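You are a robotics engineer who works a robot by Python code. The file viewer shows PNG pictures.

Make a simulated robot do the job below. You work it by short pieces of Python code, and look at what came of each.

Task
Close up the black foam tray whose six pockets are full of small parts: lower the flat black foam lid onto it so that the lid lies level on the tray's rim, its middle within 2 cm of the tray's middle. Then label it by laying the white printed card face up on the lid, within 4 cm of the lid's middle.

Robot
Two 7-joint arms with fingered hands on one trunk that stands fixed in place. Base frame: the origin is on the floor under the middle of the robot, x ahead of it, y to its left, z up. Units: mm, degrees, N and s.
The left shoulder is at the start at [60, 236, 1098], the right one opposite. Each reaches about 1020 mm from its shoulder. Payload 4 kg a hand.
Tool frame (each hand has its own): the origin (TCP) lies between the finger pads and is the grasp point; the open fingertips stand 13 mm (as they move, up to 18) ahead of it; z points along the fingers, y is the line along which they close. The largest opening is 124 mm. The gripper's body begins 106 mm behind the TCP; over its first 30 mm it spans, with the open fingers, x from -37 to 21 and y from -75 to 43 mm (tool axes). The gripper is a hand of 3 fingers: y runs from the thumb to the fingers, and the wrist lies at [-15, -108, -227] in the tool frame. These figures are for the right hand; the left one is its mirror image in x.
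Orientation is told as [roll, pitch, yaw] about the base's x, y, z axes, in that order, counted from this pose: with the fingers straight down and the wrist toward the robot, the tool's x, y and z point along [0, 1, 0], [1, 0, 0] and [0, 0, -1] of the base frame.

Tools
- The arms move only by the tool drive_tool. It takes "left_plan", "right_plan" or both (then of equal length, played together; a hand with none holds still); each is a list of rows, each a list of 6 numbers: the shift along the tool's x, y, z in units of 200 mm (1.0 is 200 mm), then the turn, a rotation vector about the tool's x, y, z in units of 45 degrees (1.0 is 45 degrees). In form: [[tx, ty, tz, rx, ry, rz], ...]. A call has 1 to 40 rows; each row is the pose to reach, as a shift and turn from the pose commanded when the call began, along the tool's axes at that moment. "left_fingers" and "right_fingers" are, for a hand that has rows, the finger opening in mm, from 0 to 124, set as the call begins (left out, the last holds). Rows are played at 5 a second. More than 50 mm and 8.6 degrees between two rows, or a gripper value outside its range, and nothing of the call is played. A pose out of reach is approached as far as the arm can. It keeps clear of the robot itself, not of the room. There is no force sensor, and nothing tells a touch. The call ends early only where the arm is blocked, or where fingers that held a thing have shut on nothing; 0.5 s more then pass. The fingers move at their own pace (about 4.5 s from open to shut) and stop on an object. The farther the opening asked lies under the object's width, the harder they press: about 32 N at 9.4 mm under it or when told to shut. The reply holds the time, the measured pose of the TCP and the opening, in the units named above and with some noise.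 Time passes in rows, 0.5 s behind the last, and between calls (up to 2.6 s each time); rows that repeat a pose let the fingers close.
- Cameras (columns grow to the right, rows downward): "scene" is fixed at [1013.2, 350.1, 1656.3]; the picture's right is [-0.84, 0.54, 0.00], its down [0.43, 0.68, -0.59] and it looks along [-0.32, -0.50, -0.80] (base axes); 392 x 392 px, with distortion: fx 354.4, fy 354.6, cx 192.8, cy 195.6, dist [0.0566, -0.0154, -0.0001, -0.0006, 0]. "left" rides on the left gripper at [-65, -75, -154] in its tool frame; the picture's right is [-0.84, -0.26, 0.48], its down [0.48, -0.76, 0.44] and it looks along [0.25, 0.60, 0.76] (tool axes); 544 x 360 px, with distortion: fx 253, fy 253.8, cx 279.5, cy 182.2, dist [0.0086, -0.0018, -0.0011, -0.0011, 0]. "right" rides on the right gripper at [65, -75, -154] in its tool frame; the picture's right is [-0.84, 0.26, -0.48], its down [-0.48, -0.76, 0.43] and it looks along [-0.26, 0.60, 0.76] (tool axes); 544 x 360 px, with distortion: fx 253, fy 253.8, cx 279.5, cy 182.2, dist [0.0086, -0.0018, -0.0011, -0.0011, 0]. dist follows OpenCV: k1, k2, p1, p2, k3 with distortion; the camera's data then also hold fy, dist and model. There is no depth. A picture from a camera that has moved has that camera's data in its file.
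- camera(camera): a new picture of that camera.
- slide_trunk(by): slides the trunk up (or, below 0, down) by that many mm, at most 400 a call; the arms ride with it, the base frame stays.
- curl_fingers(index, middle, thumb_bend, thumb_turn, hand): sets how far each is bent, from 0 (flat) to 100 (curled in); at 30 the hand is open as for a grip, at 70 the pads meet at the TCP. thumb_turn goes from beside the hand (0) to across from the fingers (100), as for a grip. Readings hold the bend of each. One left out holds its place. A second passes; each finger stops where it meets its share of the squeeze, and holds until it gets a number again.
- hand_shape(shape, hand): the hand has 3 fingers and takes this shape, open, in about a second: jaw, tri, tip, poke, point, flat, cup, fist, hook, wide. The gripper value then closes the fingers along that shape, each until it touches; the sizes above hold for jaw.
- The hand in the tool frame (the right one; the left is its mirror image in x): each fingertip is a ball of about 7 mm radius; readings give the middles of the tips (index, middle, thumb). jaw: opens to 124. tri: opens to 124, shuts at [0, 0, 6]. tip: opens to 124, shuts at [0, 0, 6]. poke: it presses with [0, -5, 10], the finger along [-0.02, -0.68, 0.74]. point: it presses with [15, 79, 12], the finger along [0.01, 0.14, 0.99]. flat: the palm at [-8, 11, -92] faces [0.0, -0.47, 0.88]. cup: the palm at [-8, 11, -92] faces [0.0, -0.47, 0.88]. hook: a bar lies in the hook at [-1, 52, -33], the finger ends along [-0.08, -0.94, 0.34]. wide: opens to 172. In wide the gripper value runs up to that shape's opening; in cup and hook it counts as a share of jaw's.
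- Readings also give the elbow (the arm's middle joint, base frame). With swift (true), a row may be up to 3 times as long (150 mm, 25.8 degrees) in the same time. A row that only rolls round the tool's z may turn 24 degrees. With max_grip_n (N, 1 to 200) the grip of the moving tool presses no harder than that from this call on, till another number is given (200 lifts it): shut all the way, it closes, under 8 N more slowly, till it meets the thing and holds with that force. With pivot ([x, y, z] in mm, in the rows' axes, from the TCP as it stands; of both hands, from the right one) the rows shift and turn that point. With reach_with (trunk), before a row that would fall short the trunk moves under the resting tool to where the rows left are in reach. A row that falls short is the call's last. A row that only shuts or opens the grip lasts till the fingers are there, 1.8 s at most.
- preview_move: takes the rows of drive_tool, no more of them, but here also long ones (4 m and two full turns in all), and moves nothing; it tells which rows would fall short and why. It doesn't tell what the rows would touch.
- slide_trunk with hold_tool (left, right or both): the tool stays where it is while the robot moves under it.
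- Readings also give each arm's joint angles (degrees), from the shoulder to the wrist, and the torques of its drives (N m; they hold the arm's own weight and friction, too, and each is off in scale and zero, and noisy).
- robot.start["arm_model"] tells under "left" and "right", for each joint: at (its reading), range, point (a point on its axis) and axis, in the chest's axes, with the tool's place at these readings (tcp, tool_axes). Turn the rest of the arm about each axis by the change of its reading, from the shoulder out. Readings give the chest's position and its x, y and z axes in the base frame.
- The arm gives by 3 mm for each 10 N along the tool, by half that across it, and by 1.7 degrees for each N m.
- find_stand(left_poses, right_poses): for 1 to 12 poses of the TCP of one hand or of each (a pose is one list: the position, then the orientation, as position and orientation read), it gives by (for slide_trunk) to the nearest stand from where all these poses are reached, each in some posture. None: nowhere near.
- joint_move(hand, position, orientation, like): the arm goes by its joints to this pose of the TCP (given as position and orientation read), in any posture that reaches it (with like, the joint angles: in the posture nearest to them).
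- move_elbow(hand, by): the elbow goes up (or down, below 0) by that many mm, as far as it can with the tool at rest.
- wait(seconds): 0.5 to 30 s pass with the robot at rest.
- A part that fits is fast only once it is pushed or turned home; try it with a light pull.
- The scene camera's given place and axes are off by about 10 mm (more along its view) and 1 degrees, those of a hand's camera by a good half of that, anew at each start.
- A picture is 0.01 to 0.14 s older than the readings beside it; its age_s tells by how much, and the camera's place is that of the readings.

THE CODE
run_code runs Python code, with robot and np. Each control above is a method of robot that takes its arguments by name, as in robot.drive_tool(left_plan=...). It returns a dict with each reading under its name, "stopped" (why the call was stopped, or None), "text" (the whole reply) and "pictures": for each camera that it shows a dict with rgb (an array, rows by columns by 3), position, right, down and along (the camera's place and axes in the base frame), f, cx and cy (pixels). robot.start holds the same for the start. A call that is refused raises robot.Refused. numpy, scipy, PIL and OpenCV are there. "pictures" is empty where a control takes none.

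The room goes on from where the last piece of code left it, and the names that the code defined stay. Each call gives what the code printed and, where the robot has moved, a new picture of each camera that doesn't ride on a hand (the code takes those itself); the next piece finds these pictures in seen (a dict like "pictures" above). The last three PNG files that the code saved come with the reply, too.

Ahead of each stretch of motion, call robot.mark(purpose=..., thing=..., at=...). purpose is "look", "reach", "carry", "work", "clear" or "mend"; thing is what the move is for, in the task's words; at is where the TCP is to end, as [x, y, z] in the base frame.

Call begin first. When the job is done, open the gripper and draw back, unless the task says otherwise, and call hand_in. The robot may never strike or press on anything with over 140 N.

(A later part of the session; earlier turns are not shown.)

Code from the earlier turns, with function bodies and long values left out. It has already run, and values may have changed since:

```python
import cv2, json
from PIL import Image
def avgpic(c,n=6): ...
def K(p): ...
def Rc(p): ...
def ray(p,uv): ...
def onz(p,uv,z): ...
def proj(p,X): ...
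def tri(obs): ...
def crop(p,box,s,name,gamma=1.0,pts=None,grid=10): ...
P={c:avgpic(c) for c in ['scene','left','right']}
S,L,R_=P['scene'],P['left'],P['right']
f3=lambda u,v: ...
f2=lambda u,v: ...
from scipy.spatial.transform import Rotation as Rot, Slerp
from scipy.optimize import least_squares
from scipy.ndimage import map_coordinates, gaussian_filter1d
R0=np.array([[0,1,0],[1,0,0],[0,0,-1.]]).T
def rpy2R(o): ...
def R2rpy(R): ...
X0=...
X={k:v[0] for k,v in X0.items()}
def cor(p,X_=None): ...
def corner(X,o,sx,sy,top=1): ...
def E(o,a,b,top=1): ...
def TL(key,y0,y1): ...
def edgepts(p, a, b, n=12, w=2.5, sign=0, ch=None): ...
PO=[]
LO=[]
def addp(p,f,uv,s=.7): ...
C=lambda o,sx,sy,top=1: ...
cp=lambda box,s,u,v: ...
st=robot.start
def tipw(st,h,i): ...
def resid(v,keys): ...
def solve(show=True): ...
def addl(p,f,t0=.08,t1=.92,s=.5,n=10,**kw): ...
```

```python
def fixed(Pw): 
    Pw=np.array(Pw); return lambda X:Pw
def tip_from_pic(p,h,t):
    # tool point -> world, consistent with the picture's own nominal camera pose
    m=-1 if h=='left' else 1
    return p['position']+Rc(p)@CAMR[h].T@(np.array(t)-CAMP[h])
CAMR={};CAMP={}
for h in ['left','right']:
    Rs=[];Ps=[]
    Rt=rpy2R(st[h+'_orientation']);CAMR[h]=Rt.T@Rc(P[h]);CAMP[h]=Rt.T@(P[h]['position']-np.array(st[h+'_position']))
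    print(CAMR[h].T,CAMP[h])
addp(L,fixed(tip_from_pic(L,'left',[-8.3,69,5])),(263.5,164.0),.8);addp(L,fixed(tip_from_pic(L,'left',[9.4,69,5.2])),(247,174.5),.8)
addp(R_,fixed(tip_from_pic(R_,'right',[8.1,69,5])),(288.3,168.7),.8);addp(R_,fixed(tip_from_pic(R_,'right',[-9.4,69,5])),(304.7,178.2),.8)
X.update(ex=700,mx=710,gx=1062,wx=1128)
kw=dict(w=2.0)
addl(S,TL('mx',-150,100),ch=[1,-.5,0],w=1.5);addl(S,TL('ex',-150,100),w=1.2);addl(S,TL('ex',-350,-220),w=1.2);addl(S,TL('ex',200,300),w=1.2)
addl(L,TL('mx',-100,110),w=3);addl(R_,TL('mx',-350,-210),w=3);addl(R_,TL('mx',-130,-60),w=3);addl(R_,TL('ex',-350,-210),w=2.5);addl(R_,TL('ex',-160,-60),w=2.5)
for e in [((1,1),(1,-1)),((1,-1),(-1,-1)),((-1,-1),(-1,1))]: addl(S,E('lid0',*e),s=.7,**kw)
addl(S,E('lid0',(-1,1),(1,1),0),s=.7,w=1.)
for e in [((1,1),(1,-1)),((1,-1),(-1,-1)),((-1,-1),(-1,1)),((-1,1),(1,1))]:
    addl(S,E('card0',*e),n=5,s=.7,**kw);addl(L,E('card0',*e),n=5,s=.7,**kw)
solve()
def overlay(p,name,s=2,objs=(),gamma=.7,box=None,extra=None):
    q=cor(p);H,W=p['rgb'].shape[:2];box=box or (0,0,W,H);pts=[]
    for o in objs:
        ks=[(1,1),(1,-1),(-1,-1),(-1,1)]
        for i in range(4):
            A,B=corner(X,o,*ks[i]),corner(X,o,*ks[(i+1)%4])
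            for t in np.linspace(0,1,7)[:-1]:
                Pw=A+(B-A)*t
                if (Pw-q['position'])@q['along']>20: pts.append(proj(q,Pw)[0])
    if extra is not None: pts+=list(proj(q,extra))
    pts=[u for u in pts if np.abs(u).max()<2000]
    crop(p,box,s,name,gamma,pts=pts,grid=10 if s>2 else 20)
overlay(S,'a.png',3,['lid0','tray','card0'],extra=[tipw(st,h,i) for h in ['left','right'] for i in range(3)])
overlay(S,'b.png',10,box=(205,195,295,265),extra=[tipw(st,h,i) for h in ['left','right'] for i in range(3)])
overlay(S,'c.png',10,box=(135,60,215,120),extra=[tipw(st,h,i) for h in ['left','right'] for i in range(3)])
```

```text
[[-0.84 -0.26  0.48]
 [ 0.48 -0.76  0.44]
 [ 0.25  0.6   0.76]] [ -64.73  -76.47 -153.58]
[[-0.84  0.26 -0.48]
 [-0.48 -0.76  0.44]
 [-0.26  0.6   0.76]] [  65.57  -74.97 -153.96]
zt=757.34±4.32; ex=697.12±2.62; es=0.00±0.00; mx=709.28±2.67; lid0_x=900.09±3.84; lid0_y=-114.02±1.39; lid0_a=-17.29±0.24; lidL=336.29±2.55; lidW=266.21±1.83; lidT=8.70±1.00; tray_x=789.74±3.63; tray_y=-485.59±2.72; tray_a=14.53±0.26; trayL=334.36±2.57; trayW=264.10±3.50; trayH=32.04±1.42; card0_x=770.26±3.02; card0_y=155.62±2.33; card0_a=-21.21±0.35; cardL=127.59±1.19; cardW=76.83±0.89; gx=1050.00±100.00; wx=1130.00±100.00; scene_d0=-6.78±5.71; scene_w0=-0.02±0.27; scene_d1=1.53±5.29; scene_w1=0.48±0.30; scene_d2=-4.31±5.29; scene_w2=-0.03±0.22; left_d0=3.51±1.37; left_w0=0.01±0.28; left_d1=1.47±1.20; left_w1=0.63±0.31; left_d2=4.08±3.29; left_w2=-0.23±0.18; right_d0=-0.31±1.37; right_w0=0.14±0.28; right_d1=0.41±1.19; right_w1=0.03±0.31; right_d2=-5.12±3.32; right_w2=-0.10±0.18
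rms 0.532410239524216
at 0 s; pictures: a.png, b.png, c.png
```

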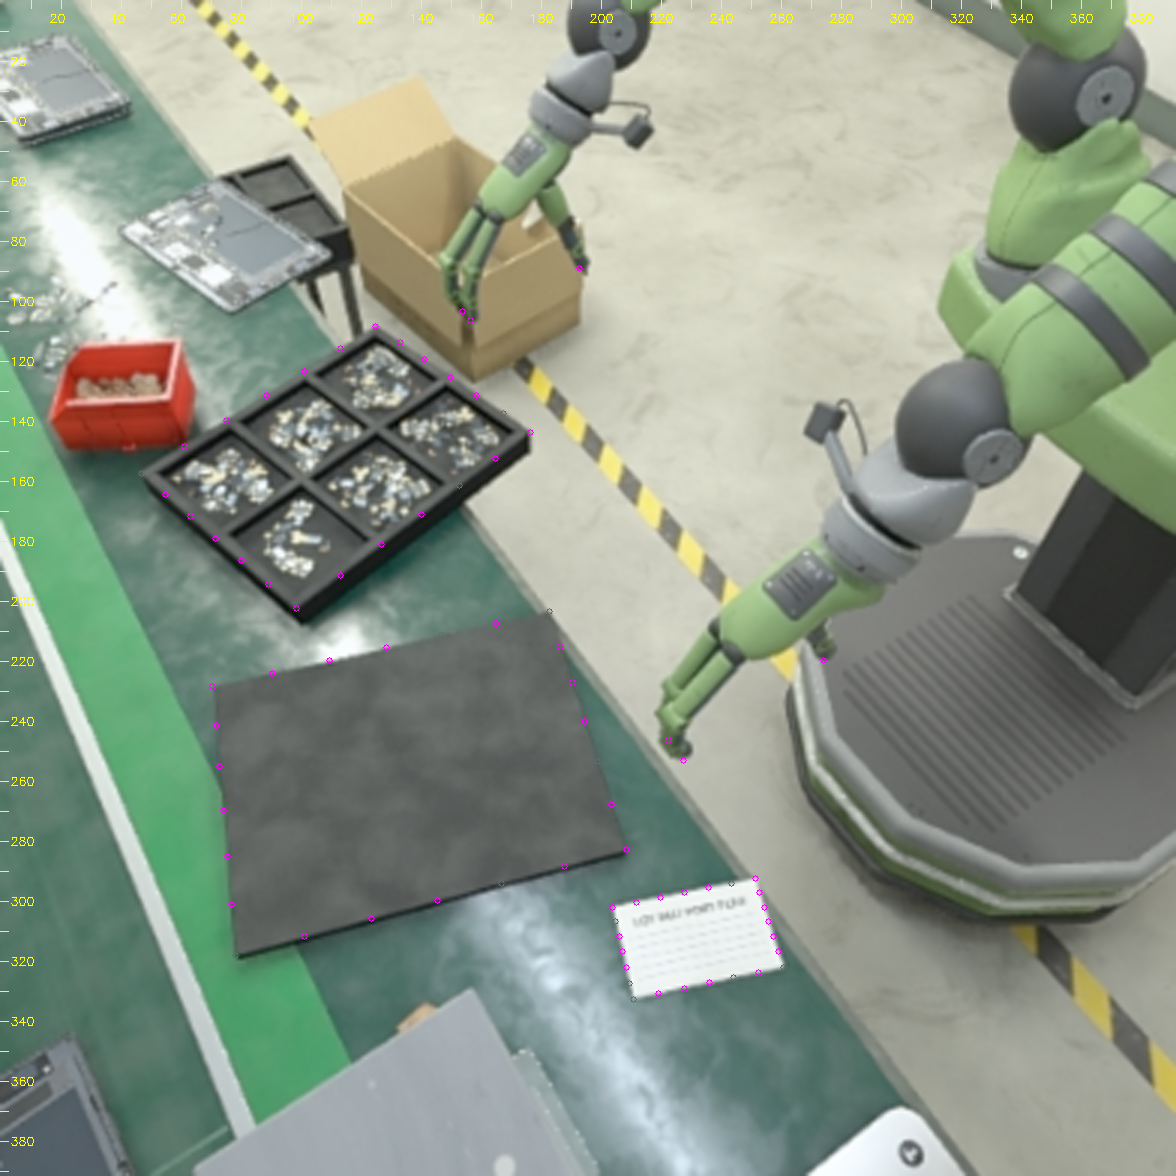

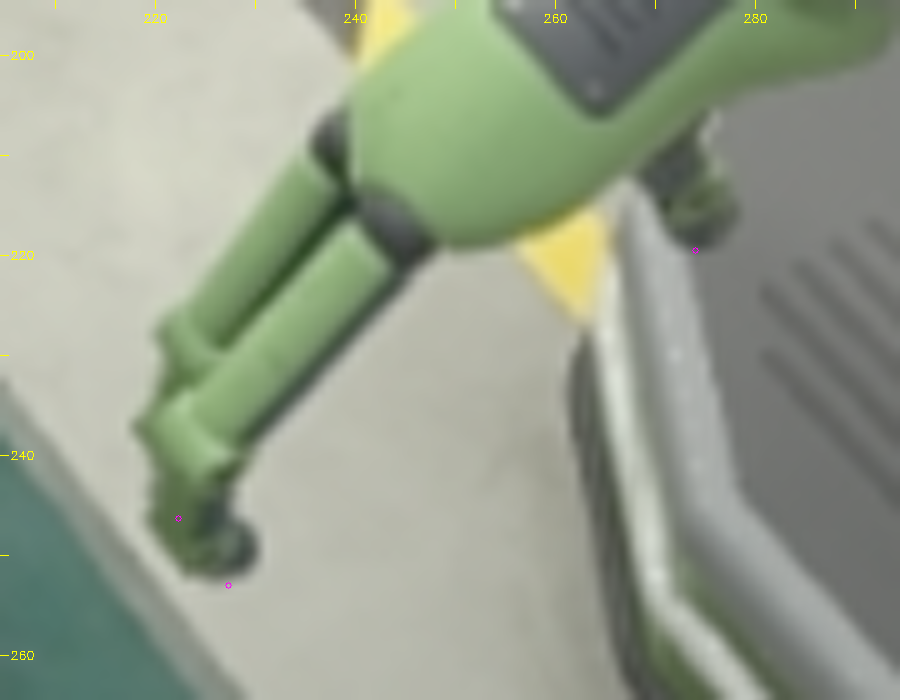

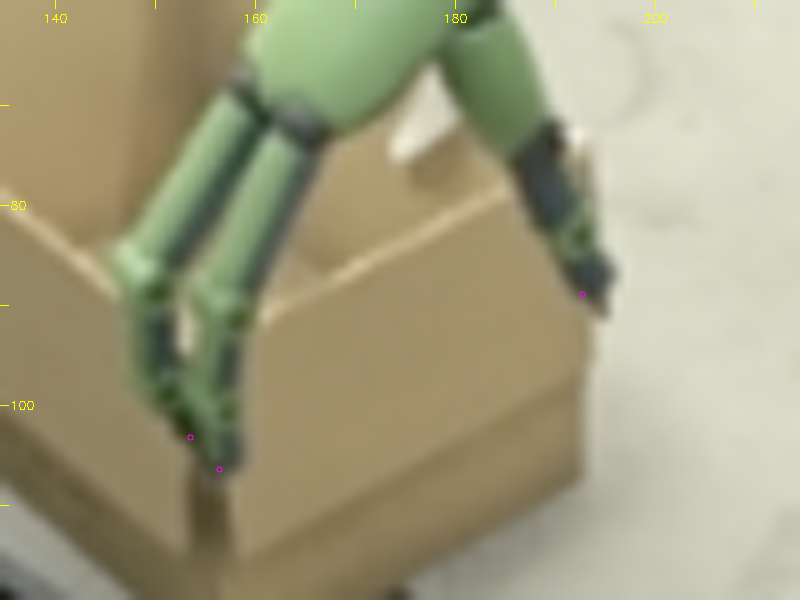

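```python
addp(S,fixed(tipw(st,'left',1)),(227.0,249.2),.7);addp(S,fixed(tipw(st,'left',2)),(274.5,216.3),1.)
addp(S,fixed(tipw(st,'right',0)),(156.5,105.),.7);addp(S,fixed(tipw(st,'right',2)),(193.5,86.9),.7)
solve()
# pitch: -90 = fingers horizontal, pointing ahead
print(rpy2R([0,-90,0]))
for pit in [-90,-80,-70]:
    print(pit, robot.find_stand(right_poses=[[670,-70,765,0,pit,-10],[620,-530,800,0,pit,14.5],[670,150,760,0,pit,10]])['text'])
def rows_from(p0,Ra,poses):
    out=[]
    for p,Rb in poses:
        out.append([*(Ra.T@(np.array(p)-p0)/200),*(np.degrees(Rot.from_matrix(Ra.T@Rb).as_rotvec())/45)])
    return [[float(x) for x in r] for r in out]
p0=np.array(st['right_position']);Ra=rpy2R(st['right_orientation'])
pl=[([740,-90,800],rpy2R([0,-40,0])),([660,-90,760],rpy2R([0,-50,0])),([670,-70,765],rpy2R([0,-90,-10])),([640,-300,850],rpy2R([0,-90,0])),([620,-530,800],rpy2R([0,-90,14.5]))]
print(robot.preview_move(right_plan=rows_from(p0,Ra,pl)))
```

```text
zt=750.83±1.88; ex=700.75±1.13; es=0.00±0.00; mx=712.99±1.14; lid0_x=904.89±1.68; lid0_y=-112.25±1.14; lid0_a=-17.33±0.20; lidL=338.45±1.83; lidW=267.81±1.31; lidT=9.00±1.00; tray_x=793.73±1.67; tray_y=-487.16±2.26; tray_a=14.55±0.25; trayL=337.06±1.84; trayW=266.18±3.08; trayH=32.56±1.43; card0_x=774.40±1.42; card0_y=159.18±1.35; card0_a=-21.20±0.32; cardL=128.59±0.93; cardW=77.55±0.75; gx=1050.00±100.00; wx=1130.00±100.00; scene_d0=-4.26±4.31; scene_w0=0.01±0.25; scene_d1=8.48±4.20; scene_w1=0.25±0.25; scene_d2=-7.46±3.90; scene_w2=0.09±0.18; left_d0=3.57±1.28; left_w0=-0.09±0.25; left_d1=0.98±1.09; left_w1=0.48±0.28; left_d2=8.57±1.84; left_w2=-0.17±0.15; right_d0=0.02±1.31; right_w0=-0.02±0.25; right_d1=-0.22±1.09; right_w1=-0.03±0.28; right_d2=-2.78±2.22; right_w2=-0.14±0.15
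rms 0.5490460373064411
[[ 0.  0.  1.]
 [ 1.  0.  0.]
 [ 0.  1. -0.]]
-90 by: -100.0
-80 by: -100.0
-70 by: 0.0
{'stopped': None, 'text': 'every row is in reach\nright fingertips at the last pose, as now bent (base frame): [[622.0, -520.0, 870.0], [626.0, -536.0, 870.0], [621.0, -529.0, 732.0]]', 'every row is in reach': '', 'right fingertips at the last pose, as now bent (base frame)': [[622.0, -520.0, 870.0], [626.0, -536.0, 870.0], [621.0, -529.0, 732.0]], 'pictures': {}}
at 0 s; pictures: scene
```

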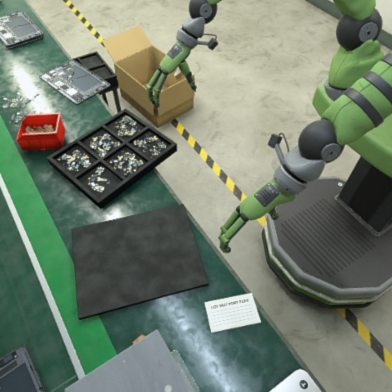

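```python
cS,cL,cR=cor(S),cor(L),cor(R_)
Rt=rpy2R(st['right_orientation']);pt=np.array(st['right_position'])
for a,b in [((188,73),f2(605,575)),((191.5,83),f2(528,660)),((147.5,86),f2(650,270)),((155.5,89),f2(640,270)),((156,100),f2(600,305))]:
    Q,e=tri([(cS,np.array(a,float)),(cR,b)]);print('hand',Rt.T@(Q-pt),e)
print('cabinet corner',tri([(cR,f2(138,408)),(cL,f2(845,552))]))
print('leg foot',tri([(cR,f2(226,466)),(cL,f2(938,533))]))
for z in [680,600,450,200]: print('handle',z,onz(cL,f2(780,597),z),onz(cL,f2(690,633),z))
print('casters',onz(cR,f2(505,565),30),onz(cR,f2(645,685),30),'seat',[onz(cR,f2(770,640),z) for z in (450,550)], onz(cR,f2(780,695),500))
print('bin',[onz(cS,f3(*u),X['zt']) for u in [(65,448),(186,445),(195,400)]],[onz(cS,f3(*u),X['zt']+70) for u in [(52,405),(168,398)]])
# underside of the bench top
o,d=ray(cR,cp((50,70),9,560,652));print('edge bottom',o+d*(X['ex']-o[0])/d[0])
def prev(h,pl,dz=0,s=None):
    s=s or st
    r=robot.preview_move(**{h+'_plan':rows_from(np.array(s[h+'_position']),rpy2R(s[h+'_orientation']),[(np.array(p)+[0,0,dz],rpy2R(o)) for p,o in pl])});print(r['text'])
pl=[([700,-200,850],[0,-25,-10]),([745,-62,725],[0,-38,-17]),([660,-36,725],[0,-38,-17]),([670,-40,755],[0,-90,-17]),([670,-40,800],[0,-98,-17]),([640,-300,850],[0,-98,0]),([615,-533,790],[0,-98,14.5]),([560,-545,790],[0,-90,14.5]),([560,-200,800],[0,-70,0]),([670,190,752],[0,-70,0]),([670,190,752],[0,-85,0])]
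prev('right',pl);prev('right',pl,150)
for dz in [0,150]:
    print('left',dz);prev('left',[([720,165,760],[0,-38,-21]),([660,190,715],[0,-38,-21]),([675,195,752],[0,-70,-21]),([675,195,752],[0,-88,-21]),([650,0,900],[0,-60,-30]),([760,-455,870],[0,-52,-45]),([760,-455,815],[0,-52,-45])],dz)
```

```text
hand [ 10.46 -44.13 -64.12] [array([0.3, 0.3]), array([ 2.6, -0.5])]
hand [  4.09 -58.61 -21.08] [array([-0.3, -0.2]), array([-1.8,  0.7])]
hand [ -3.29  80.81 -48.45] [array([2.5, 3.5]), array([15.5, -3.2])]
hand [  9.58  66.95 -49.04] [array([0.8, 1. ]), array([ 5., -1.])]
hand [ 10.85  71.81 -16.19] [array([-0., -0.]), array([-0.,  0.])]
cabinet corner (array([775.75, -21.33,  38.86]), [array([-1. ,  0.7]), array([-0.2, -1. ])])
leg foot (array([ 761.31, -179.9 ,  -35.24]), [array([-1.3,  1. ]), array([-0.4, -1.6])])
handle 680 [671.1   61.24 680.  ] [670.43 136.05 680.  ]
handle 600 [680.15  68.37 600.  ] [679.37 156.65 600.  ]
handle 450 [697.13  81.74 450.  ] [696.12 195.3  450.  ]
handle 200 [725.42 104.02 200.  ] [724.04 259.7  200.  ]
casters [ 791.01 -764.5    30.  ] [  679.28 -1168.42    30.  ] seat [array([  737.92, -1089.53,   450.  ]), array([ 700.93, -980.56,  550.  ])] [  653.38 -1055.56   500.  ]
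bin [array([1047.69, -692.63,  750.83]), array([ 930.18, -623.97,  750.83]), array([ 894.07, -689.37,  750.83])] [array([1037.47, -683.12,  820.83]), array([ 927.81, -627.26,  820.83])]
edge bottom [ 700.75 -234.39  725.32]
right hand would fall short: row 7, 8, 9 (row 7: joint 2, 6 at its end (1 is at the shoulder); short by 204.0 mm and 14.0 degrees; another posture of the arm reaches the last pose; with reach_with the robot looks for a place from which the rows are in reach)
right fingertips at the last pose, as now bent (base frame): [[680.0, 199.0, 821.0], [680.0, 182.0, 821.0], [665.0, 191.0, 683.0]]
right hand would fall short: row 8, 9, 10 (row 8: joint 2, 6 at its end (1 is at the shoulder); short by 20.0 mm and 3.0 degrees; another posture of the arm reaches the last pose; with reach_with the robot looks for a place from which the rows are in reach)
right fingertips at the last pose, as now bent (base frame): [[680.0, 199.0, 971.0], [680.0, 182.0, 971.0], [665.0, 191.0, 833.0]]
left 0
every row is in reach
left fingertips at the last pose, as now bent (base frame): [[785.0, -492.0, 868.0], [797.0, -480.0, 868.0], [730.0, -425.0, 761.0]]
left 150
every row is in reach
left fingertips at the last pose, as now bent (base frame): [[785.0, -492.0, 1018.0], [797.0, -480.0, 1018.0], [729.0, -425.0, 911.0]]
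at 0 s; pictures: scene
```

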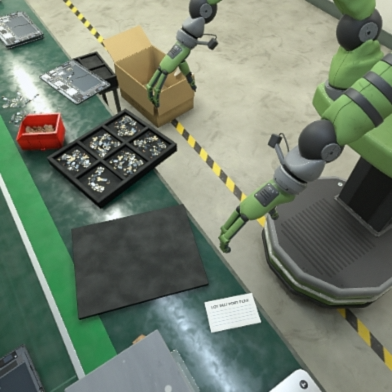

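```python
AM=st['arm_model'];CH=np.array(st['chest position']);CA=np.array(st['chest axes']).T
def fk(h,q,dz=0):
    m=AM[h];R=np.eye(3);t=np.zeros(3);pts=[]
    for i in range(7):
        a=np.array(m['axis'][i]);a/=np.linalg.norm(a);p=np.array(m['point'][i]);pts.append(R@p+t)
        Ri=Rot.from_rotvec(a*np.radians(q[i]-m['at'][i])).as_matrix();t=R@(p-Ri@p)+t;R=R@Ri
    W=lambda v:CH+[0,0,dz]+CA@v
    return W(R@np.array(m['tcp'])+t),CA@R@np.array(m['tool_axes']).T,[W(p) for p in pts]
def ik(h,p,R,q0,dz=0,wmid=0.02,wq=.02):
    rg=np.array(AM[h]['range']);mid=rg.mean(1);hw=(rg[:,1]-rg[:,0])/2;q0=np.clip(q0,rg[:,0]+.01,rg[:,1]-.01)
    def f(q):
        pp,RR,_=fk(h,q,dz)
        return np.r_[pp-p,np.degrees(Rot.from_matrix(RR@R.T).as_rotvec())*5,wq*(q-q0),wmid*100*((q-mid)/hw)**4]
    o=least_squares(f,q0,bounds=(rg[:,0],rg[:,1]));return o.x,np.linalg.norm(o.fun[:6])
def sim(h,pl,dz,q=None):
    q=np.array(q if q is not None else st[h+'_joint angles'])
    for p,o in pl:
        q,e=ik(h,np.array(p,float),rpy2R(o),q,dz);print(p,o,np.round(q),round(e,1),'elbow',np.round(fk(h,q,dz)[2][3]))
plr=[([700,-200,850],[0,-25,-10]),([745,-62,725],[0,-38,-17]),([660,-36,725],[0,-38,-17]),([670,-40,755],[0,-90,-17]),([670,-40,800],[0,-95,-17]),([640,-300,830],[0,-95,0]),([615,-533,790],[0,-95,14.5]),([590,-540,790],[0,-90,14.5]),([620,-532,790],[0,-60,14.5])]
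pll=[([720,165,760],[0,-38,-21]),([660,190,715],[0,-38,-21]),([675,195,752],[0,-80,-21]),([650,0,900],[0,-60,-30]),([760,-455,870],[0,-52,-45]),([760,-455,815],[0,-52,-45])]
for dz in [0,-150,-280]:
    print(dz);sim('right',plr,dz);sim('left',pll,dz);prev('right',plr,-dz)
```

```text
0
[700, -200, 850] [0, -25, -10] [ -2.  46.   1. 119.  25. -54. -29.] 0.0 elbow [ 374. -310. 1334.]
[745, -62, 725] [0, -38, -17] [-15.  78.   0.  95.  36. -76. -24.] 0.0 elbow [ 445. -156. 1172.]
[660, -36, 725] [0, -38, -17] [-25.  78.  -4. 106.  44. -82. -13.] 0.0 elbow [ 422.  -94. 1194.]
[670, -40, 755] [0, -90, -17] [ -44.  114.  -33.   79.   72. -109.    6.] 0.0 elbow [326.  47. 999.]
[670, -40, 800] [0, -95, -17] [ -51.  114.  -39.   82.   79. -107.    8.] 0.0 elbow [ 302.   69. 1007.]
[640, -300, 830] [0, -95, 0] [ -28.  117.  -60.  103.   70. -114.   57.] 0.0 elbow [382. -44. 957.]
[615, -533, 790] [0, -95, 14.5] [  13.  118.  -87.   74.   60. -115.   76.] 38.4 elbow [ 392. -282.  880.]
[590, -540, 790] [0, -90, 14.5] [  12.  118.  -87.   81.   58. -115.   79.] 46.7 elbow [ 395. -275.  883.]
[620, -532, 790] [0, -60, 14.5] [   7.  117.  -96.   97.   33. -115.   81.] 0.1 elbow [ 409. -248.  903.]
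[720, 165, 760] [0, -38, -21] [-15.  69. -32. 109. -22. -73.  12.] 0.0 elbow [ 435.  202. 1233.]
[660, 190, 715] [0, -38, -21] [ -7.  71. -28. 115. -25. -81.   4.] 0.0 elbow [ 447.  245. 1199.]
[675, 195, 752] [0, -80, -21] [  36.   85.   10.   96.  -65. -100.  -25.] 0.0 elbow [ 388.  451. 1019.]
[650, 0, 900] [0, -60, -30] [ 21.  64.  26. 124. -35. -77. -40.] 0.0 elbow [ 415.  394. 1191.]
[760, -455, 870] [0, -52, -45] [-30. 102.  27.  34. -23. -27. -25.] 0.1 elbow [ 383.    4. 1058.]
[760, -455, 815] [0, -52, -45] [-34. 113.  17.  16. -28. -23.  -8.] 0.5 elbow [345. -23. 990.]
right hand would fall short: row 7, 8, 9 (row 7: joint 2, 6 at its end (1 is at the shoulder); short by 201.0 mm and 14.0 degrees; another posture of the arm reaches the last pose; with reach_with the robot looks for a place from which the rows are in reach)
right fingertips at the last pose, as now bent (base frame): [[655.0, -513.0, 849.0], [659.0, -530.0, 849.0], [588.0, -539.0, 730.0]]
-150
[700, -200, 850] [0, -25, -10] [ -9.  28.   0. 120.  43. -40. -45.] 0.0 elbow [ 278. -317. 1273.]
[745, -62, 725] [0, -38, -17] [-21.  60.  -1. 105.  44. -70. -29.] 0.0 elbow [ 399. -170. 1150.]
[660, -36, 725] [0, -38, -17] [-30.  58.  -3. 117.  50. -76. -21.] 0.0 elbow [ 371. -128. 1175.]
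[670, -40, 755] [0, -90, -17] [ -58.   98.  -39.  101.   74. -100.   10.] 0.0 elbow [288.  92. 975.]
[670, -40, 800] [0, -95, -17] [-64. 101. -47. 103.  80. -96.  12.] 0.0 elbow [255. 113. 969.]
[640, -300, 830] [0, -95, 0] [ -39.  108.  -69.  121.   65. -106.   67.] 0.0 elbow [375.   5. 890.]
[615, -533, 790] [0, -95, 14.5] [   5.  115.  -95.   94.   67. -115.   94.] 0.0 elbow [ 417. -244.  769.]
[590, -540, 790] [0, -90, 14.5] [   6.  117.  -98.  100.   67. -115.   99.] 0.0 elbow [ 410. -246.  754.]
[620, -532, 790] [0, -60, 14.5] [   4.  115. -111.  109.   35. -115.  101.] 0.0 elbow [ 423. -239.  780.]
[720, 165, 760] [0, -38, -21] [-24.  49. -36. 118. -27. -61.  15.] 0.0 elbow [ 361.  217. 1210.]
[660, 190, 715] [0, -38, -21] [-18.  51. -35. 127. -28. -72.   9.] 0.0 elbow [ 378.  238. 1190.]
[675, 195, 752] [0, -80, -21] [  29.   64.    9.  115.  -55. -101.  -24.] 0.0 elbow [ 390.  450. 1020.]
[650, 0, 900] [0, -60, -30] [ 10.  40.  26. 130. -20. -70. -28.] 0.0 elbow [ 342.  365. 1200.]
[760, -455, 870] [0, -52, -45] [-32.  85.  23.  46.  -4. -23. -34.] 0.0 elbow [ 389.   22. 1025.]
[760, -455, 815] [0, -52, -45] [-32.  90.  21.  44. -10. -26. -29.] 0.0 elbow [390.  14. 992.]
every row is in reach
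right fingertips at the last pose, as now bent (base frame): [[654.0, -513.0, 999.0], [659.0, -530.0, 999.0], [587.0, -539.0, 880.0]]
-280
[700, -200, 850] [0, -25, -10] [ -6.  17.  10. 113.  69. -36. -75.] 0.0 elbow [ 211. -341. 1173.]
[745, -62, 725] [0, -38, -17] [-19.  45.   8. 108.  51. -67. -44.] 0.0 elbow [ 352. -223. 1091.]
[660, -36, 725] [0, -38, -17] [-27.  42.   7. 119.  56. -74. -38.] 0.0 elbow [ 321. -200. 1118.]
[670, -40, 755] [0, -90, -17] [-63.  81. -42. 113.  66. -98.   6.] 0.0 elbow [265.  74. 966.]
[670, -40, 800] [0, -95, -17] [-71.  87. -54. 113.  72. -90.  10.] 0.0 elbow [218. 111. 940.]
[640, -300, 830] [0, -95, 0] [ -46.   98.  -81.  131.   51. -102.   71.] 0.0 elbow [363.  24. 849.]
[615, -533, 790] [0, -95, 14.5] [  -0.  107. -102.  105.   62. -111.  105.] 0.0 elbow [ 442. -232.  701.]
[590, -540, 790] [0, -90, 14.5] [   3.  110. -107.  110.   62. -111.  111.] 0.0 elbow [ 435. -243.  679.]
[620, -532, 790] [0, -60, 14.5] [   5.  109. -126.  112.   32. -115.  116.] 0.0 elbow [ 439. -260.  691.]
[720, 165, 760] [0, -38, -21] [-31.  32. -39. 119. -34. -44.  18.] 0.0 elbow [ 273.  252. 1156.]
[660, 190, 715] [0, -38, -21] [-29.  31. -40. 130. -34. -55.  13.] 0.0 elbow [ 275.  264. 1154.]
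[675, 195, 752] [0, -80, -21] [  12.   45.   -3.  126.  -40. -103.  -11.] 0.0 elbow [ 360.  384. 1036.]
[650, 0, 900] [0, -60, -30] [ -9.  21.  10. 128. -14. -55. -14.] 0.0 elbow [ 232.  326. 1167.]
[760, -455, 870] [0, -52, -45] [-43.  75.   1.  42.   4. -12. -19.] 0.0 elbow [347.   2. 969.]
[760, -455, 815] [0, -52, -45] [-41.  78.   3.  45.  -0. -18. -17.] 0.0 elbow [356.   3. 950.]
every row is in reach
right fingertips at the last pose, as now bent (base frame): [[654.0, -513.0, 1129.0], [658.0, -529.0, 1129.0], [587.0, -539.0, 1010.0]]
at 0 s; pictures: scene
```

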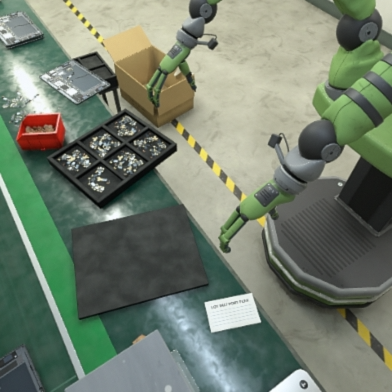

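```python
def swivel(h,q,dz):
    _,_,pts=fk(h,q,dz);s,e,w=pts[1],pts[3],pts[5];a=(w-s)/np.linalg.norm(w-s)
    up=np.array([0,0,1.])-a*a[2];up/=np.linalg.norm(up);out=np.cross(a,up)*(1 if h=='right' else -1)
    return np.degrees(np.arctan2((e-s)@out,(e-s)@up))
def iksw(h,p,R,sw,q0,dz):
    def f(q):
        pp,RR,_=fk(h,q,dz)
        return np.r_[pp-p,np.degrees(Rot.from_matrix(RR@R.T).as_rotvec())*5,((swivel(h,q,dz)-sw+180)%360-180)*3]
    o=least_squares(f,q0);return o.x,np.linalg.norm(o.fun)
print(swivel('right',st['right_joint angles'],0),swivel('left',st['left_joint angles'],0))
for dz in [0,-160,-280]:
  for p,o in [([670,-40,755],[0,-90,-17]),([670,-60,755],[0,-90,0]),([640,-300,830],[0,-93,0]),([615,-533,790],[0,-93,14.5]),([615,-533,790],[0,-93,-10])]:
    print(dz,p,o);q=np.array([0,80,0,100,0,-100,0.])
    for sw in [0,30,60,90,120,150]:
        q,e=iksw('right',np.array(p,float),rpy2R(o),sw,q,dz);rg=np.array(AM['right']['range'])
        print('   ',sw,np.round(q),'margin',round(np.minimum(q-rg[:,0],rg[:,1]-q).min()),np.round(fk('right',q,dz)[2][3]))
```

```text
18.726062949070982 -5.45298695403822
0 [670, -40, 755] [0, -90, -17]
    0 [ -29.  107.  -18.   79.   47. -124.   -4.] margin -9 [ 390.  -25. 1014.]
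    30 [ -10.  104.    1.   79.   10. -133.  -26.] margin -18 [ 430. -126.  994.]
    60 [   9.  107.   20.   79.  -30. -130.  -52.] margin -15 [ 426. -222.  938.]
    90 [  26.  116.   37.   79.  -62. -116.  -68.] margin -1 [ 379. -286.  862.]
    120 [ 41. 129.  53.  79. -86. -97. -74.] margin -11 [ 300. -302.  785.]
    150 [  55.  145.   66.   79. -109.  -78.  -71.] margin -27 [ 212. -265.  729.]
0 [670, -60, 755] [0, -90, 0]
    0 [ -20.  103.  -19.   87.   23. -129.    1.] margin -14 [ 422.  -84. 1020.]
    30 [   0.  100.   -0.   87.  -16. -131.  -26.] margin -16 [ 446. -202.  999.]
    60 [  20.  103.   18.   87.  -50. -119.  -48.] margin -4 [ 421. -306.  940.]
    90 [  39.  112.   36.   87.  -75. -100.  -58.] margin 6 [ 353. -368.  861.]
    120 [ 55. 125.  50.  87. -96. -79. -60.] margin -7 [ 261. -373.  781.]
    150 [  71.  142.   62.   87. -120.  -59.  -53.] margin -24 [ 169. -317.  722.]
0 [640, -300, 830] [0, -93, 0]
    0 [  11.   82.  -20.  104.  -15. -141.   -4.] margin -26 [ 450. -322. 1083.]
    30 [  34.   79.    4.  104.  -53. -127.  -32.] margin -12 [ 393. -452. 1057.]
    60 [  56.   85.   26.  104.  -75. -105.  -43.] margin 10 [ 299. -536.  987.]
    90 [ 74.  99.  45. 104. -93. -81. -46.] margin 19 [ 192. -551.  891.]
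    120 [  89.  117.   60.  104. -113.  -57.  -40.] margin 1 [ 101. -492.  794.]
    150 [ 100.  138.   73.  104. -145.  -38.  -19.] margin -20 [  51. -376.  724.]
0 [615, -533, 790] [0, -93, 14.5]
    0 [  46.   80.  -14.   74.  -54. -124.   12.] margin -9 [ 329. -522. 1028.]
    30 [  64.   80.   14.   74.  -81. -107.    4.] margin 8 [ 244. -578. 1007.]
    60 [  79.   88.   40.   74. -105.  -88.    5.] margin 27 [ 158. -594.  951.]
    90 [  90.  102.   64.   74. -130.  -72.   14.] margin 16 [  94. -565.  874.]
    120 [  95.  118.   87.   74. -160.  -61.   30.] margin 0 [  69. -499.  798.]
    150 [  91.  136.  113.   74. -195.  -60.   52.] margin -31 [  91. -414.  742.]
0 [615, -533, 790] [0, -93, -10]
    0 [  38.   80.  -16.   88.  -29. -130.   -0.] margin -15 [ 366. -486. 1042.]
    30 [  59.   79.   11.   88.  -60. -115.  -18.] margin 0 [ 273. -564. 1020.]
    60 [ 77.  87.  35.  88. -83. -95. -25.] margin 20 [ 171. -593.  958.]
    90 [  91.  101.   57.   88. -105.  -73.  -23.] margin 17 [  86. -564.  873.]
    120 [ 100.  120.   76.   88. -131.  -54.  -12.] margin -2 [  41. -487.  788.]
    150 [ 101.  140.   98.   88. -168.  -43.   12.] margin -22 [  49. -380.  726.]
-160 [670, -40, 755] [0, -90, -17]
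    0 [ -36.   85.  -17.  102.   47. -124.   -4.] margin -9 [ 391.  -25. 1015.]
    30 [ -13.   82.    6.  102.   11. -136.  -32.] margin -21 [ 448. -151.  984.]
    60 [   8.   89.   27.  102.  -30. -132.  -64.] margin -17 [ 457. -264.  899.]
    90 [  27.  102.   45.  102.  -60. -115.  -85.] margin 0 [ 415. -335.  783.]
    120 [ 41. 120.  60. 102. -80. -92. -93.] margin -2 [ 333. -343.  667.]
    150 [ 53. 141.  72. 102. -98. -68. -93.] margin -23 [ 234. -287.  582.]
-160 [670, -60, 755] [0, -90, 0]
    0 [ -27.   81.  -19.  110.   23. -129.    1.] margin -14 [ 421.  -84. 1020.]
    30 [  -3.   78.    4.  110.  -15. -131.  -32.] margin -16 [ 457. -228.  988.]
    60 [  20.   84.   26.  110.  -46. -118.  -58.] margin -3 [ 441. -350.  901.]
    90 [ 39.  98.  45. 110. -67. -97. -73.] margin 18 [ 379. -418.  781.]
    120 [ 55. 117.  58. 110. -83. -73. -79.] margin 1 [ 287. -414.  662.]
    150 [  68.  138.   69.  110. -100.  -47.  -78.] margin -20 [ 190. -339.  574.]
-160 [640, -300, 830] [0, -93, 0]
    0 [   2.   60.  -23.  124.  -14. -136.   -2.] margin -21 [ 423. -316. 1084.]
    30 [  31.   57.    9.  124.  -47. -122.  -32.] margin -7 [ 366. -467. 1048.]
    60 [  58.   67.   37.  124.  -66. -100.  -49.] margin 15 [ 281. -568.  948.]
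    90 [ 76.  86.  57. 124. -78. -74. -57.] margin 23 [ 190. -592.  812.]
    120 [ 87. 109.  71. 124. -89. -47. -60.] margin 9 [ 117. -532.  676.]
    150 [  93.  134.   84.  124. -109.  -20.  -53.] margin -16 [  82. -404.  576.]
-160 [615, -533, 790] [0, -93, 14.5]
    0 [  40.   58.  -16.   97.  -54. -124.   12.] margin -9 [ 327. -519. 1026.]
    30 [  65.   58.   19.   97.  -77. -103.    2.] margin 12 [ 221. -597.  995.]
    60 [ 85.  70.  48.  97. -97. -80.   1.] margin 35 [ 120. -629.  911.]
    90 [  96.   89.   71.   97. -119.  -58.    9.] margin 29 [  53. -609.  796.]
    120 [ 100.  110.   92.   97. -153.  -42.   30.] margin 8 [  37. -540.  681.]
    150 [  94.  131.  116.   97. -199.  -40.   66.] margin -35 [  76. -443.  597.]
-160 [615, -533, 790] [0, -93, -10]
    0 [  31.   58.  -18.  109.  -29. -129.    1.] margin -14 [ 359. -480. 1041.]
    30 [  59.   57.   16.  109.  -56. -112.  -21.] margin 3 [ 251. -579. 1008.]
    60 [ 82.  69.  45. 109. -75. -89. -31.] margin 26 [ 140. -626.  918.]
    90 [ 96.  89.  66. 109. -91. -64. -34.] margin 29 [  56. -608.  794.]
    120 [ 102.  112.   83.  109. -111.  -39.  -28.] margin 6 [  22. -529.  670.]
    150 [ 100.  135.  103.  109. -159.  -21.    8.] margin -17 [  46. -412.  580.]
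-280 [670, -40, 755] [0, -90, -17]
    0 [ -41.   68.  -18.  113.   44. -120.   -9.] margin -5 [ 358.  -46. 1005.]
    30 [ -15.   67.   10.  113.   12. -132.  -37.] margin -17 [ 426. -179.  968.]
    60 [   9.   76.   35.  113.  -26. -129.  -71.] margin -14 [ 453. -292.  865.]
    90 [  26.   93.   55.  113.  -54. -112.  -94.] margin 3 [ 431. -353.  726.]
    120 [  37.  115.   70.  113.  -72.  -89. -106.] margin 3 [ 366. -347.  586.]
    150 [  44.  138.   84.  113.  -86.  -64. -111.] margin -20 [ 275. -275.  483.]
-280 [670, -60, 755] [0, -90, 0]
    0 [ -33.   64.  -21.  121.   22. -123.   -2.] margin -8 [ 381. -101. 1015.]
    30 [  -5.   62.    9.  121.  -11. -126.  -34.] margin -11 [ 427. -252.  976.]
    60 [  20.   71.   36.  121.  -39. -114.  -62.] margin 1 [ 431. -375.  869.]
    90 [ 38.  89.  55. 121. -57. -94. -81.] margin 21 [ 392. -437.  724.]
    120 [ 50. 112.  69. 121. -69. -70. -93.] margin 6 [ 321. -421.  579.]
    150 [  58.  136.   81.  121.  -78.  -45. -102.] margin -18 [ 236. -332.  472.]
-280 [640, -300, 830] [0, -93, 0]
    0 [  -9.   43.  -29.  132.  -12. -126.    1.] margin -11 [ 356. -301. 1079.]
    30 [  31.   40.   16.  132.  -38. -114.  -28.] margin 1 [ 307. -462. 1035.]
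    60 [ 62.  55.  51. 132. -53. -94. -49.] margin 15 [ 247. -574.  918.]
    90 [ 76.  78.  71. 132. -62. -70. -64.] margin 15 [ 192. -608.  757.]
    120 [ 82. 104.  85. 132. -64. -45. -79.] margin 14 [ 156. -554.  596.]
    150 [  81.  130.   99.  132.  -50.  -21. -108.] margin -12 [ 149. -427.  478.]
-280 [615, -533, 790] [0, -93, 14.5]
    0 [  33.   42.  -20.  106.  -51. -120.   19.] margin -5 [ 300. -490. 1011.]
    30 [ 68.  43.  24. 106. -72. -98.   6.] margin 17 [ 189. -580.  975.]
    60 [ 90.  59.  58. 106. -89. -74.   2.] margin 39 [  93. -629.  875.]
    90 [  99.   80.   80.  106. -108.  -49.    6.] margin 30 [  39. -626.  739.]
    120 [  99.  104.  100.  106. -144.  -29.   29.] margin 14 [  39. -571.  603.]
    150 [  90.  125.  123.  106. -209.  -27.   83.] margin -45 [  95. -479.  503.]
-280 [615, -533, 790] [0, -93, -10]
    0 [  23.   41.  -24.  119.  -26. -122.    5.] margin -7 [ 321. -449. 1032.]
    30 [  61.   41.   22.  119.  -50. -106.  -18.] margin 9 [ 212. -561.  992.]
    60 [ 87.  57.  56. 119. -65. -83. -32.] margin 28 [ 112. -626.  885.]
    90 [ 98.  80.  77. 119. -76. -58. -41.] margin 28 [  46. -626.  737.]
    120 [100. 105.  93. 119. -86. -32. -47.] margin 13 [  34. -562.  590.]
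    150 [  93.  130.  113.  119. -114.   -5.  -32.] margin -12 [  78. -451.  482.]
at 0 s; pictures: none, as the robot has not moved
```

```python
TIPF=np.array([-0.5,69,5.])
o_press=[0,-38,0];Rp=rpy2R(o_press)
tip_pre=np.array([790,-112,760+7+28.]);pre=tip_pre-Rp@TIPF;print(pre)
q0=np.array(st['right_joint angles'])
qt,e=iksw('right',pre+[0,0,150],Rp,55,np.array([0,60,20,110,0,-70,-30.]),0);print(qt,e,fk('right',qt)[2][3])
for t in np.linspace(0,1,6):
    p,R,pts=fk('right',q0+(qt-q0)*t);print(np.round(p),np.round(R2rpy(R)),'thumb',np.round(p+R@[0,-69,2]),'elbow',np.round(pts[3]))
q=qt
for p,o in [([668,-112,755],[0,-90,0]),([668,-112,810],[0,-96,0]),([620,-350,830],[0,-96,16]),([619,-588,790],[0,-96,32]),([615,-533,790],[0,-70,20])]:
    for sw in [50,70,90]:
        q,e=iksw('right',np.array(p,float),rpy2R(o),sw,q,-150);rg=np.array(AM['right']['range'])
        print(p,o,sw,np.round(q),'margin',round(np.minimum(q-rg[:,0],rg[:,1]-q).min()),np.round(fk('right',q,-150)[2][3]))
```

```text
[ 732.55 -111.5   756.46]
[ 24.4   58.28  40.84 117.32  12.92 -69.58 -57.47] 4.497771633893175e-13 [ 393.14 -413.57 1228.47]
[ 570. -439.  951.] [ 0. -0. -0.] thumb [ 501. -439.  949.] elbow [ 189. -418. 1429.]
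[ 640. -364.  926.] [ -1. -10.   7.] thumb [ 573. -372.  912.] elbow [ 240. -426. 1399.]
[ 690. -285.  910.] [ -2. -19.  10.] thumb [ 627. -297.  886.] elbow [ 287. -429. 1363.]
[ 721. -212.  904.] [ -2. -28.  10.] thumb [ 662. -223.  870.] elbow [ 329. -428. 1322.]
[ 734. -153.  905.] [ -1. -34.   7.] thumb [ 679. -160.  864.] elbow [ 364. -423. 1277.]
[ 733. -111.  906.] [  0. -38.   0.] thumb [ 679. -111.  862.] elbow [ 393. -414. 1228.]
[668, -112, 755] [0, -90, 0] 50 [  20.   80.   19.  112.  -43. -122.  -50.] margin -7 [ 439. -363.  937.]
[668, -112, 755] [0, -90, 0] 70 [  35.   87.   33.  112.  -59. -109.  -62.] margin 6 [ 401. -427.  866.]
[668, -112, 755] [0, -90, 0] 90 [ 47.  97.  44. 112. -71. -93. -69.] margin 21 [ 347. -461.  785.]
[668, -112, 810] [0, -96, 0] 50 [  20.   76.   21.  113.  -47. -123.  -53.] margin -8 [ 436. -370.  963.]
[668, -112, 810] [0, -96, 0] 70 [  34.   84.   36.  113.  -62. -109.  -64.] margin 6 [ 402. -433.  888.]
[668, -112, 810] [0, -96, 0] 90 [ 46.  95.  47. 113. -74. -93. -71.] margin 22 [ 353. -465.  802.]
[620, -350, 830] [0, -96, 16] 50 [ 65.  63.  33. 116. -81. -96. -23.] margin 19 [ 237. -592.  979.]
[620, -350, 830] [0, -96, 16] 70 [ 78.  74.  49. 116. -90. -78. -25.] margin 31 [ 170. -617.  901.]
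[620, -350, 830] [0, -96, 16] 90 [  87.   87.   62.  116. -101.  -61.  -23.] margin 31 [ 113. -607.  812.]
[619, -588, 790] [0, -96, 32] 50 [  75.   73.   39.   69. -104.  -95.   31.] margin 20 [ 182. -613.  905.]
[619, -588, 790] [0, -96, 32] 70 [  83.   81.   57.   69. -120.  -85.   36.] margin 30 [ 143. -615.  855.]
[619, -588, 790] [0, -96, 32] 90 [  87.   91.   75.   69. -137.  -75.   43.] margin 27 [ 117. -601.  797.]
[615, -533, 790] [0, -70, 20] 50 [ 87.  56.  47. 102. -97. -61.  11.] margin 42 [ 109. -626. 1017.]
[615, -533, 790] [0, -70, 20] 70 [  96.   69.   65.  102. -112.  -46.   16.] margin 33 [  54. -635.  939.]
[615, -533, 790] [0, -70, 20] 90 [ 101.   83.   79.  102. -135.  -33.   30.] margin 28 [  22. -621.  851.]
at 0 s; pictures: none, as the robot has not moved
```

```python
fl=lambda v:[float(x) for x in v]
def show(r,h):
    print('t',r['time_s'],'stopped',r['stopped'],'chest',r['chest position'])
    for k in ['position','orientation','opening','bend','fingertips','joint angles','joint torques','elbow']: print('  ',h,k,r[h+'_'+k])
robot.mark(purpose='reach',thing='black foam lid',at=fl(pre))
r=robot.joint_move(hand='right',position=fl(pre+[0,0,150]),orientation=o_press,like=fl(qt));show(r,'right')
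if r['stopped'] is None and np.linalg.norm(np.array(r['right_position'])-pre-[0,0,150])<6:
    r=robot.slide_trunk(by=-150,hold_tool='left');show(r,'right');show(r,'left')
cur=r
def snap(c,n=5):
    ps=[robot.camera(camera=c)['pictures'][c] for i in range(n)]
    p=dict(ps[-1]);p['cam']=c
    for k in ['rgb','position','right','down','along']: p[k]=np.mean([np.array(q[k],float) for q in ps],0)
    return p
R1=snap('right');S1=snap('scene')
overlay(R1,'a.png',2,['lid0','tray']);overlay(S1,'b.png',3,['lid0'],extra=[tipw(cur,'right',i) for i in range(3)])
```

```text
t 3.2 stopped None chest [2.1, -0.2, 1098.7]
   right position [733.1, -112.9, 904.8]
   right orientation [0.0, -37.7, 0.0]
   right opening 123.7
   right bend [30.0, 30.0, 30.0, 98.0]
   right fingertips [[7.8, 68.7, 5.1], [-9.6, 69.0, 4.7], [-0.3, -68.8, 2.3]]
   right joint angles [23.7, 57.5, 39.9, 117.5, 13.2, -69.1, -56.5]
   right joint torques [-8.34, -18.75, 9.04, -1.39, -0.88, -0.66, 0.05]
   right elbow [391.6, -409.7, 1233.1]
t 6.1 stopped None chest [2.8, -1.6, 949.8]
   right position [731.9, -111.0, 756.3]
   right orientation [0.0, -37.7, 0.0]
   right opening 123.7
   right bend [30.0, 30.0, 30.0, 98.0]
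   right fingertips [[7.8, 68.7, 5.1], [-9.6, 69.0, 4.7], [-0.3, -68.8, 2.3]]
   right joint angles [23.7, 57.6, 40.1, 117.6, 13.2, -69.3, -56.7]
   right joint torques [-8.08, -17.76, 8.43, -2.2, -1.02, -0.58, 0.04]
   right elbow [392.2, -411.2, 1087.1]
t 6.1 stopped None chest [2.8, -1.6, 949.8]
   left position [692.5, 88.3, 978.5]
   left orientation [0.1, 0.1, 0.0]
   left opening 123.7
   left bend [30.0, 30.0, 30.0, 98.0]
   left fingertips [[-8.8, 69.2, 4.8], [9.6, 69.3, 5.9], [0.1, -68.9, 2.3]]
   left joint angles [-48.9, 32.0, -38.2, 90.5, -16.2, 33.4, 25.0]
   left joint torques [-5.09, -12.99, -1.53, -10.2, -0.17, -0.97, 0.17]
   left elbow [235.1, 192.2, 1306.6]
at 6 s; pictures: scene, a.png, b.png
```

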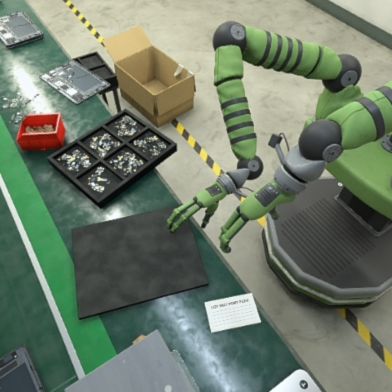

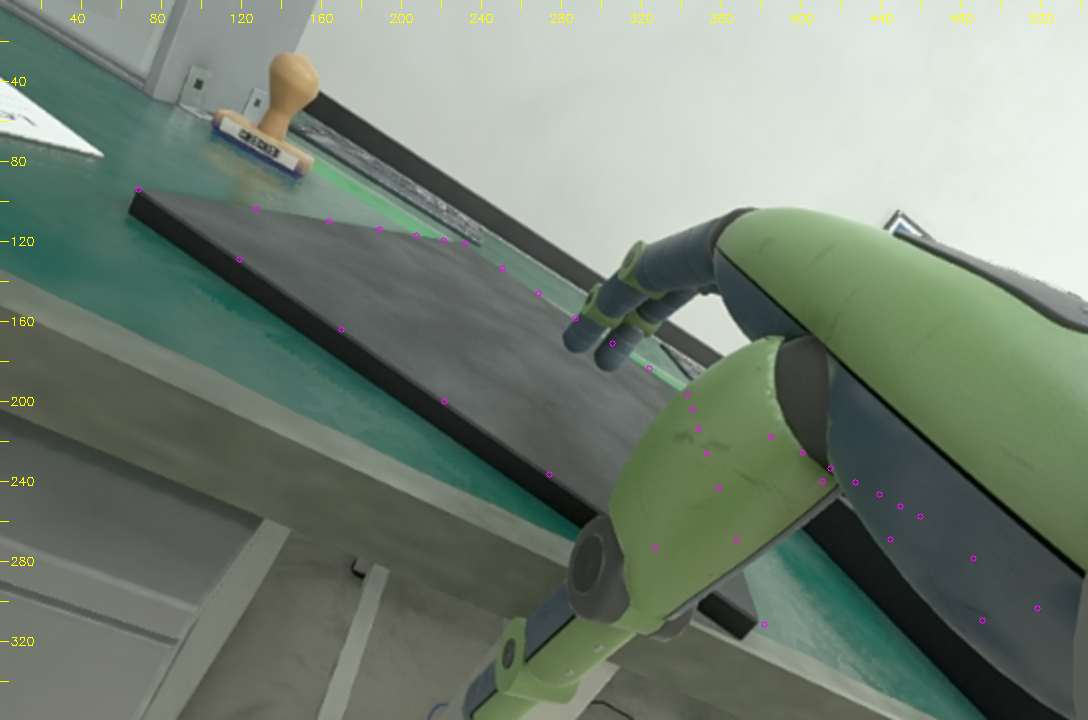

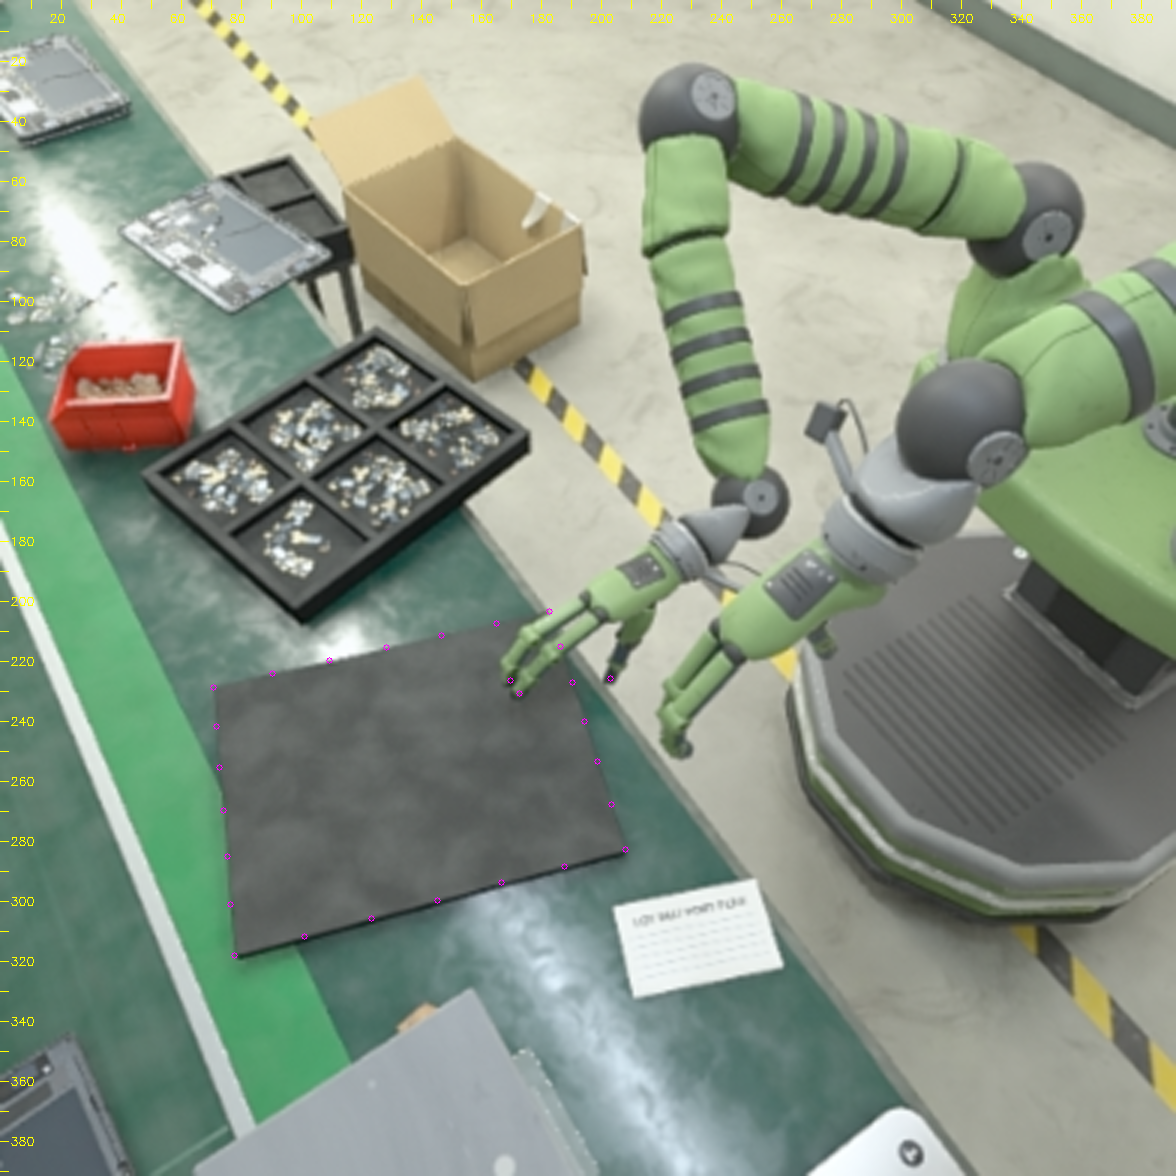

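```python
addl(R1,E('lid0',(-1,1),(-1,-1),1),t0=.04,t1=.66,w=3.5,s=1.);addl(R1,E('lid0',(-1,1),(-1,-1),0),t0=.04,t1=.66,w=3.5,s=1.)
addl(R1,E('lid0',(-1,1),(1,1),1),t0=.04,t1=.8,w=2.5,s=1.);addl(R1,E('lid0',(1,1),(1,-1),1),t0=.04,t1=.4,w=2.5,s=1.,n=5)
addp(R1,C('lid0',-1,1),f2(138,188),1.);addp(R1,C('lid0',-1,1,0),f2(128,211),1.);addp(R1,C('lid0',-1,-1),f2(758,621),1.5);addp(R1,C('lid0',-1,-1,0),f2(742,641),1.5)
addl(R1,TL('mx',-110,30),w=4,s=1.);addl(R1,TL('ex',-110,20),w=4,s=1.)
addp(R1,C('card0',1,-1),f2(104,155),1.5)
addp(S1,fixed(tipw(cur,'right',0)),f3(519,689),.8)
PO[:]=[o for o in PO if not (o[0] is S and abs(o[2][0]-193.5)<.01)]
solve()
overlay(R1,'a.png',8,['lid0','card0'],box=(0,25,130,125),gamma=1)
o,d=ray(cor(R1),f2(250,513));print('edge bottom',o+d*(X['ex']-o[0])/d[0])
```

```text
zt=749.64±0.64; ex=700.16±0.90; es=0.00±0.00; mx=712.65±0.90; lid0_x=905.21±1.15; lid0_y=-111.26±0.75; lid0_a=-17.29±0.15; lidL=339.17±1.36; lidW=267.96±1.00; lidT=9.77±0.30; tray_x=794.08±1.14; tray_y=-486.97±1.98; tray_a=14.64±0.22; trayL=338.14±1.55; trayW=266.14±2.99; trayH=32.83±1.37; card0_x=774.07±1.18; card0_y=160.63±0.89; card0_a=-21.07±0.31; cardL=129.23±0.74; cardW=77.96±0.66; gx=1050.00±100.00; wx=1130.00±100.00; scene_d0=-5.79±3.98; scene_w0=-0.05±0.21; scene_d1=7.90±3.81; scene_w1=0.35±0.22; scene_d2=-10.36±3.20; scene_w2=-0.01±0.16; left_d0=4.31±1.15; left_w0=-0.23±0.21; left_d1=0.64±1.01; left_w1=0.28±0.23; left_d2=7.23±1.65; left_w2=-0.17±0.13; right_d0=0.21±1.03; right_w0=-0.04±0.14; right_d1=-0.17±0.66; right_w1=-0.04±0.22; right_d2=-3.71±1.17; right_w2=-0.25±0.09
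rms 0.559181968525683
edge bottom [700.16 -28.85 723.25]
at 6 s; pictures: a.png
```

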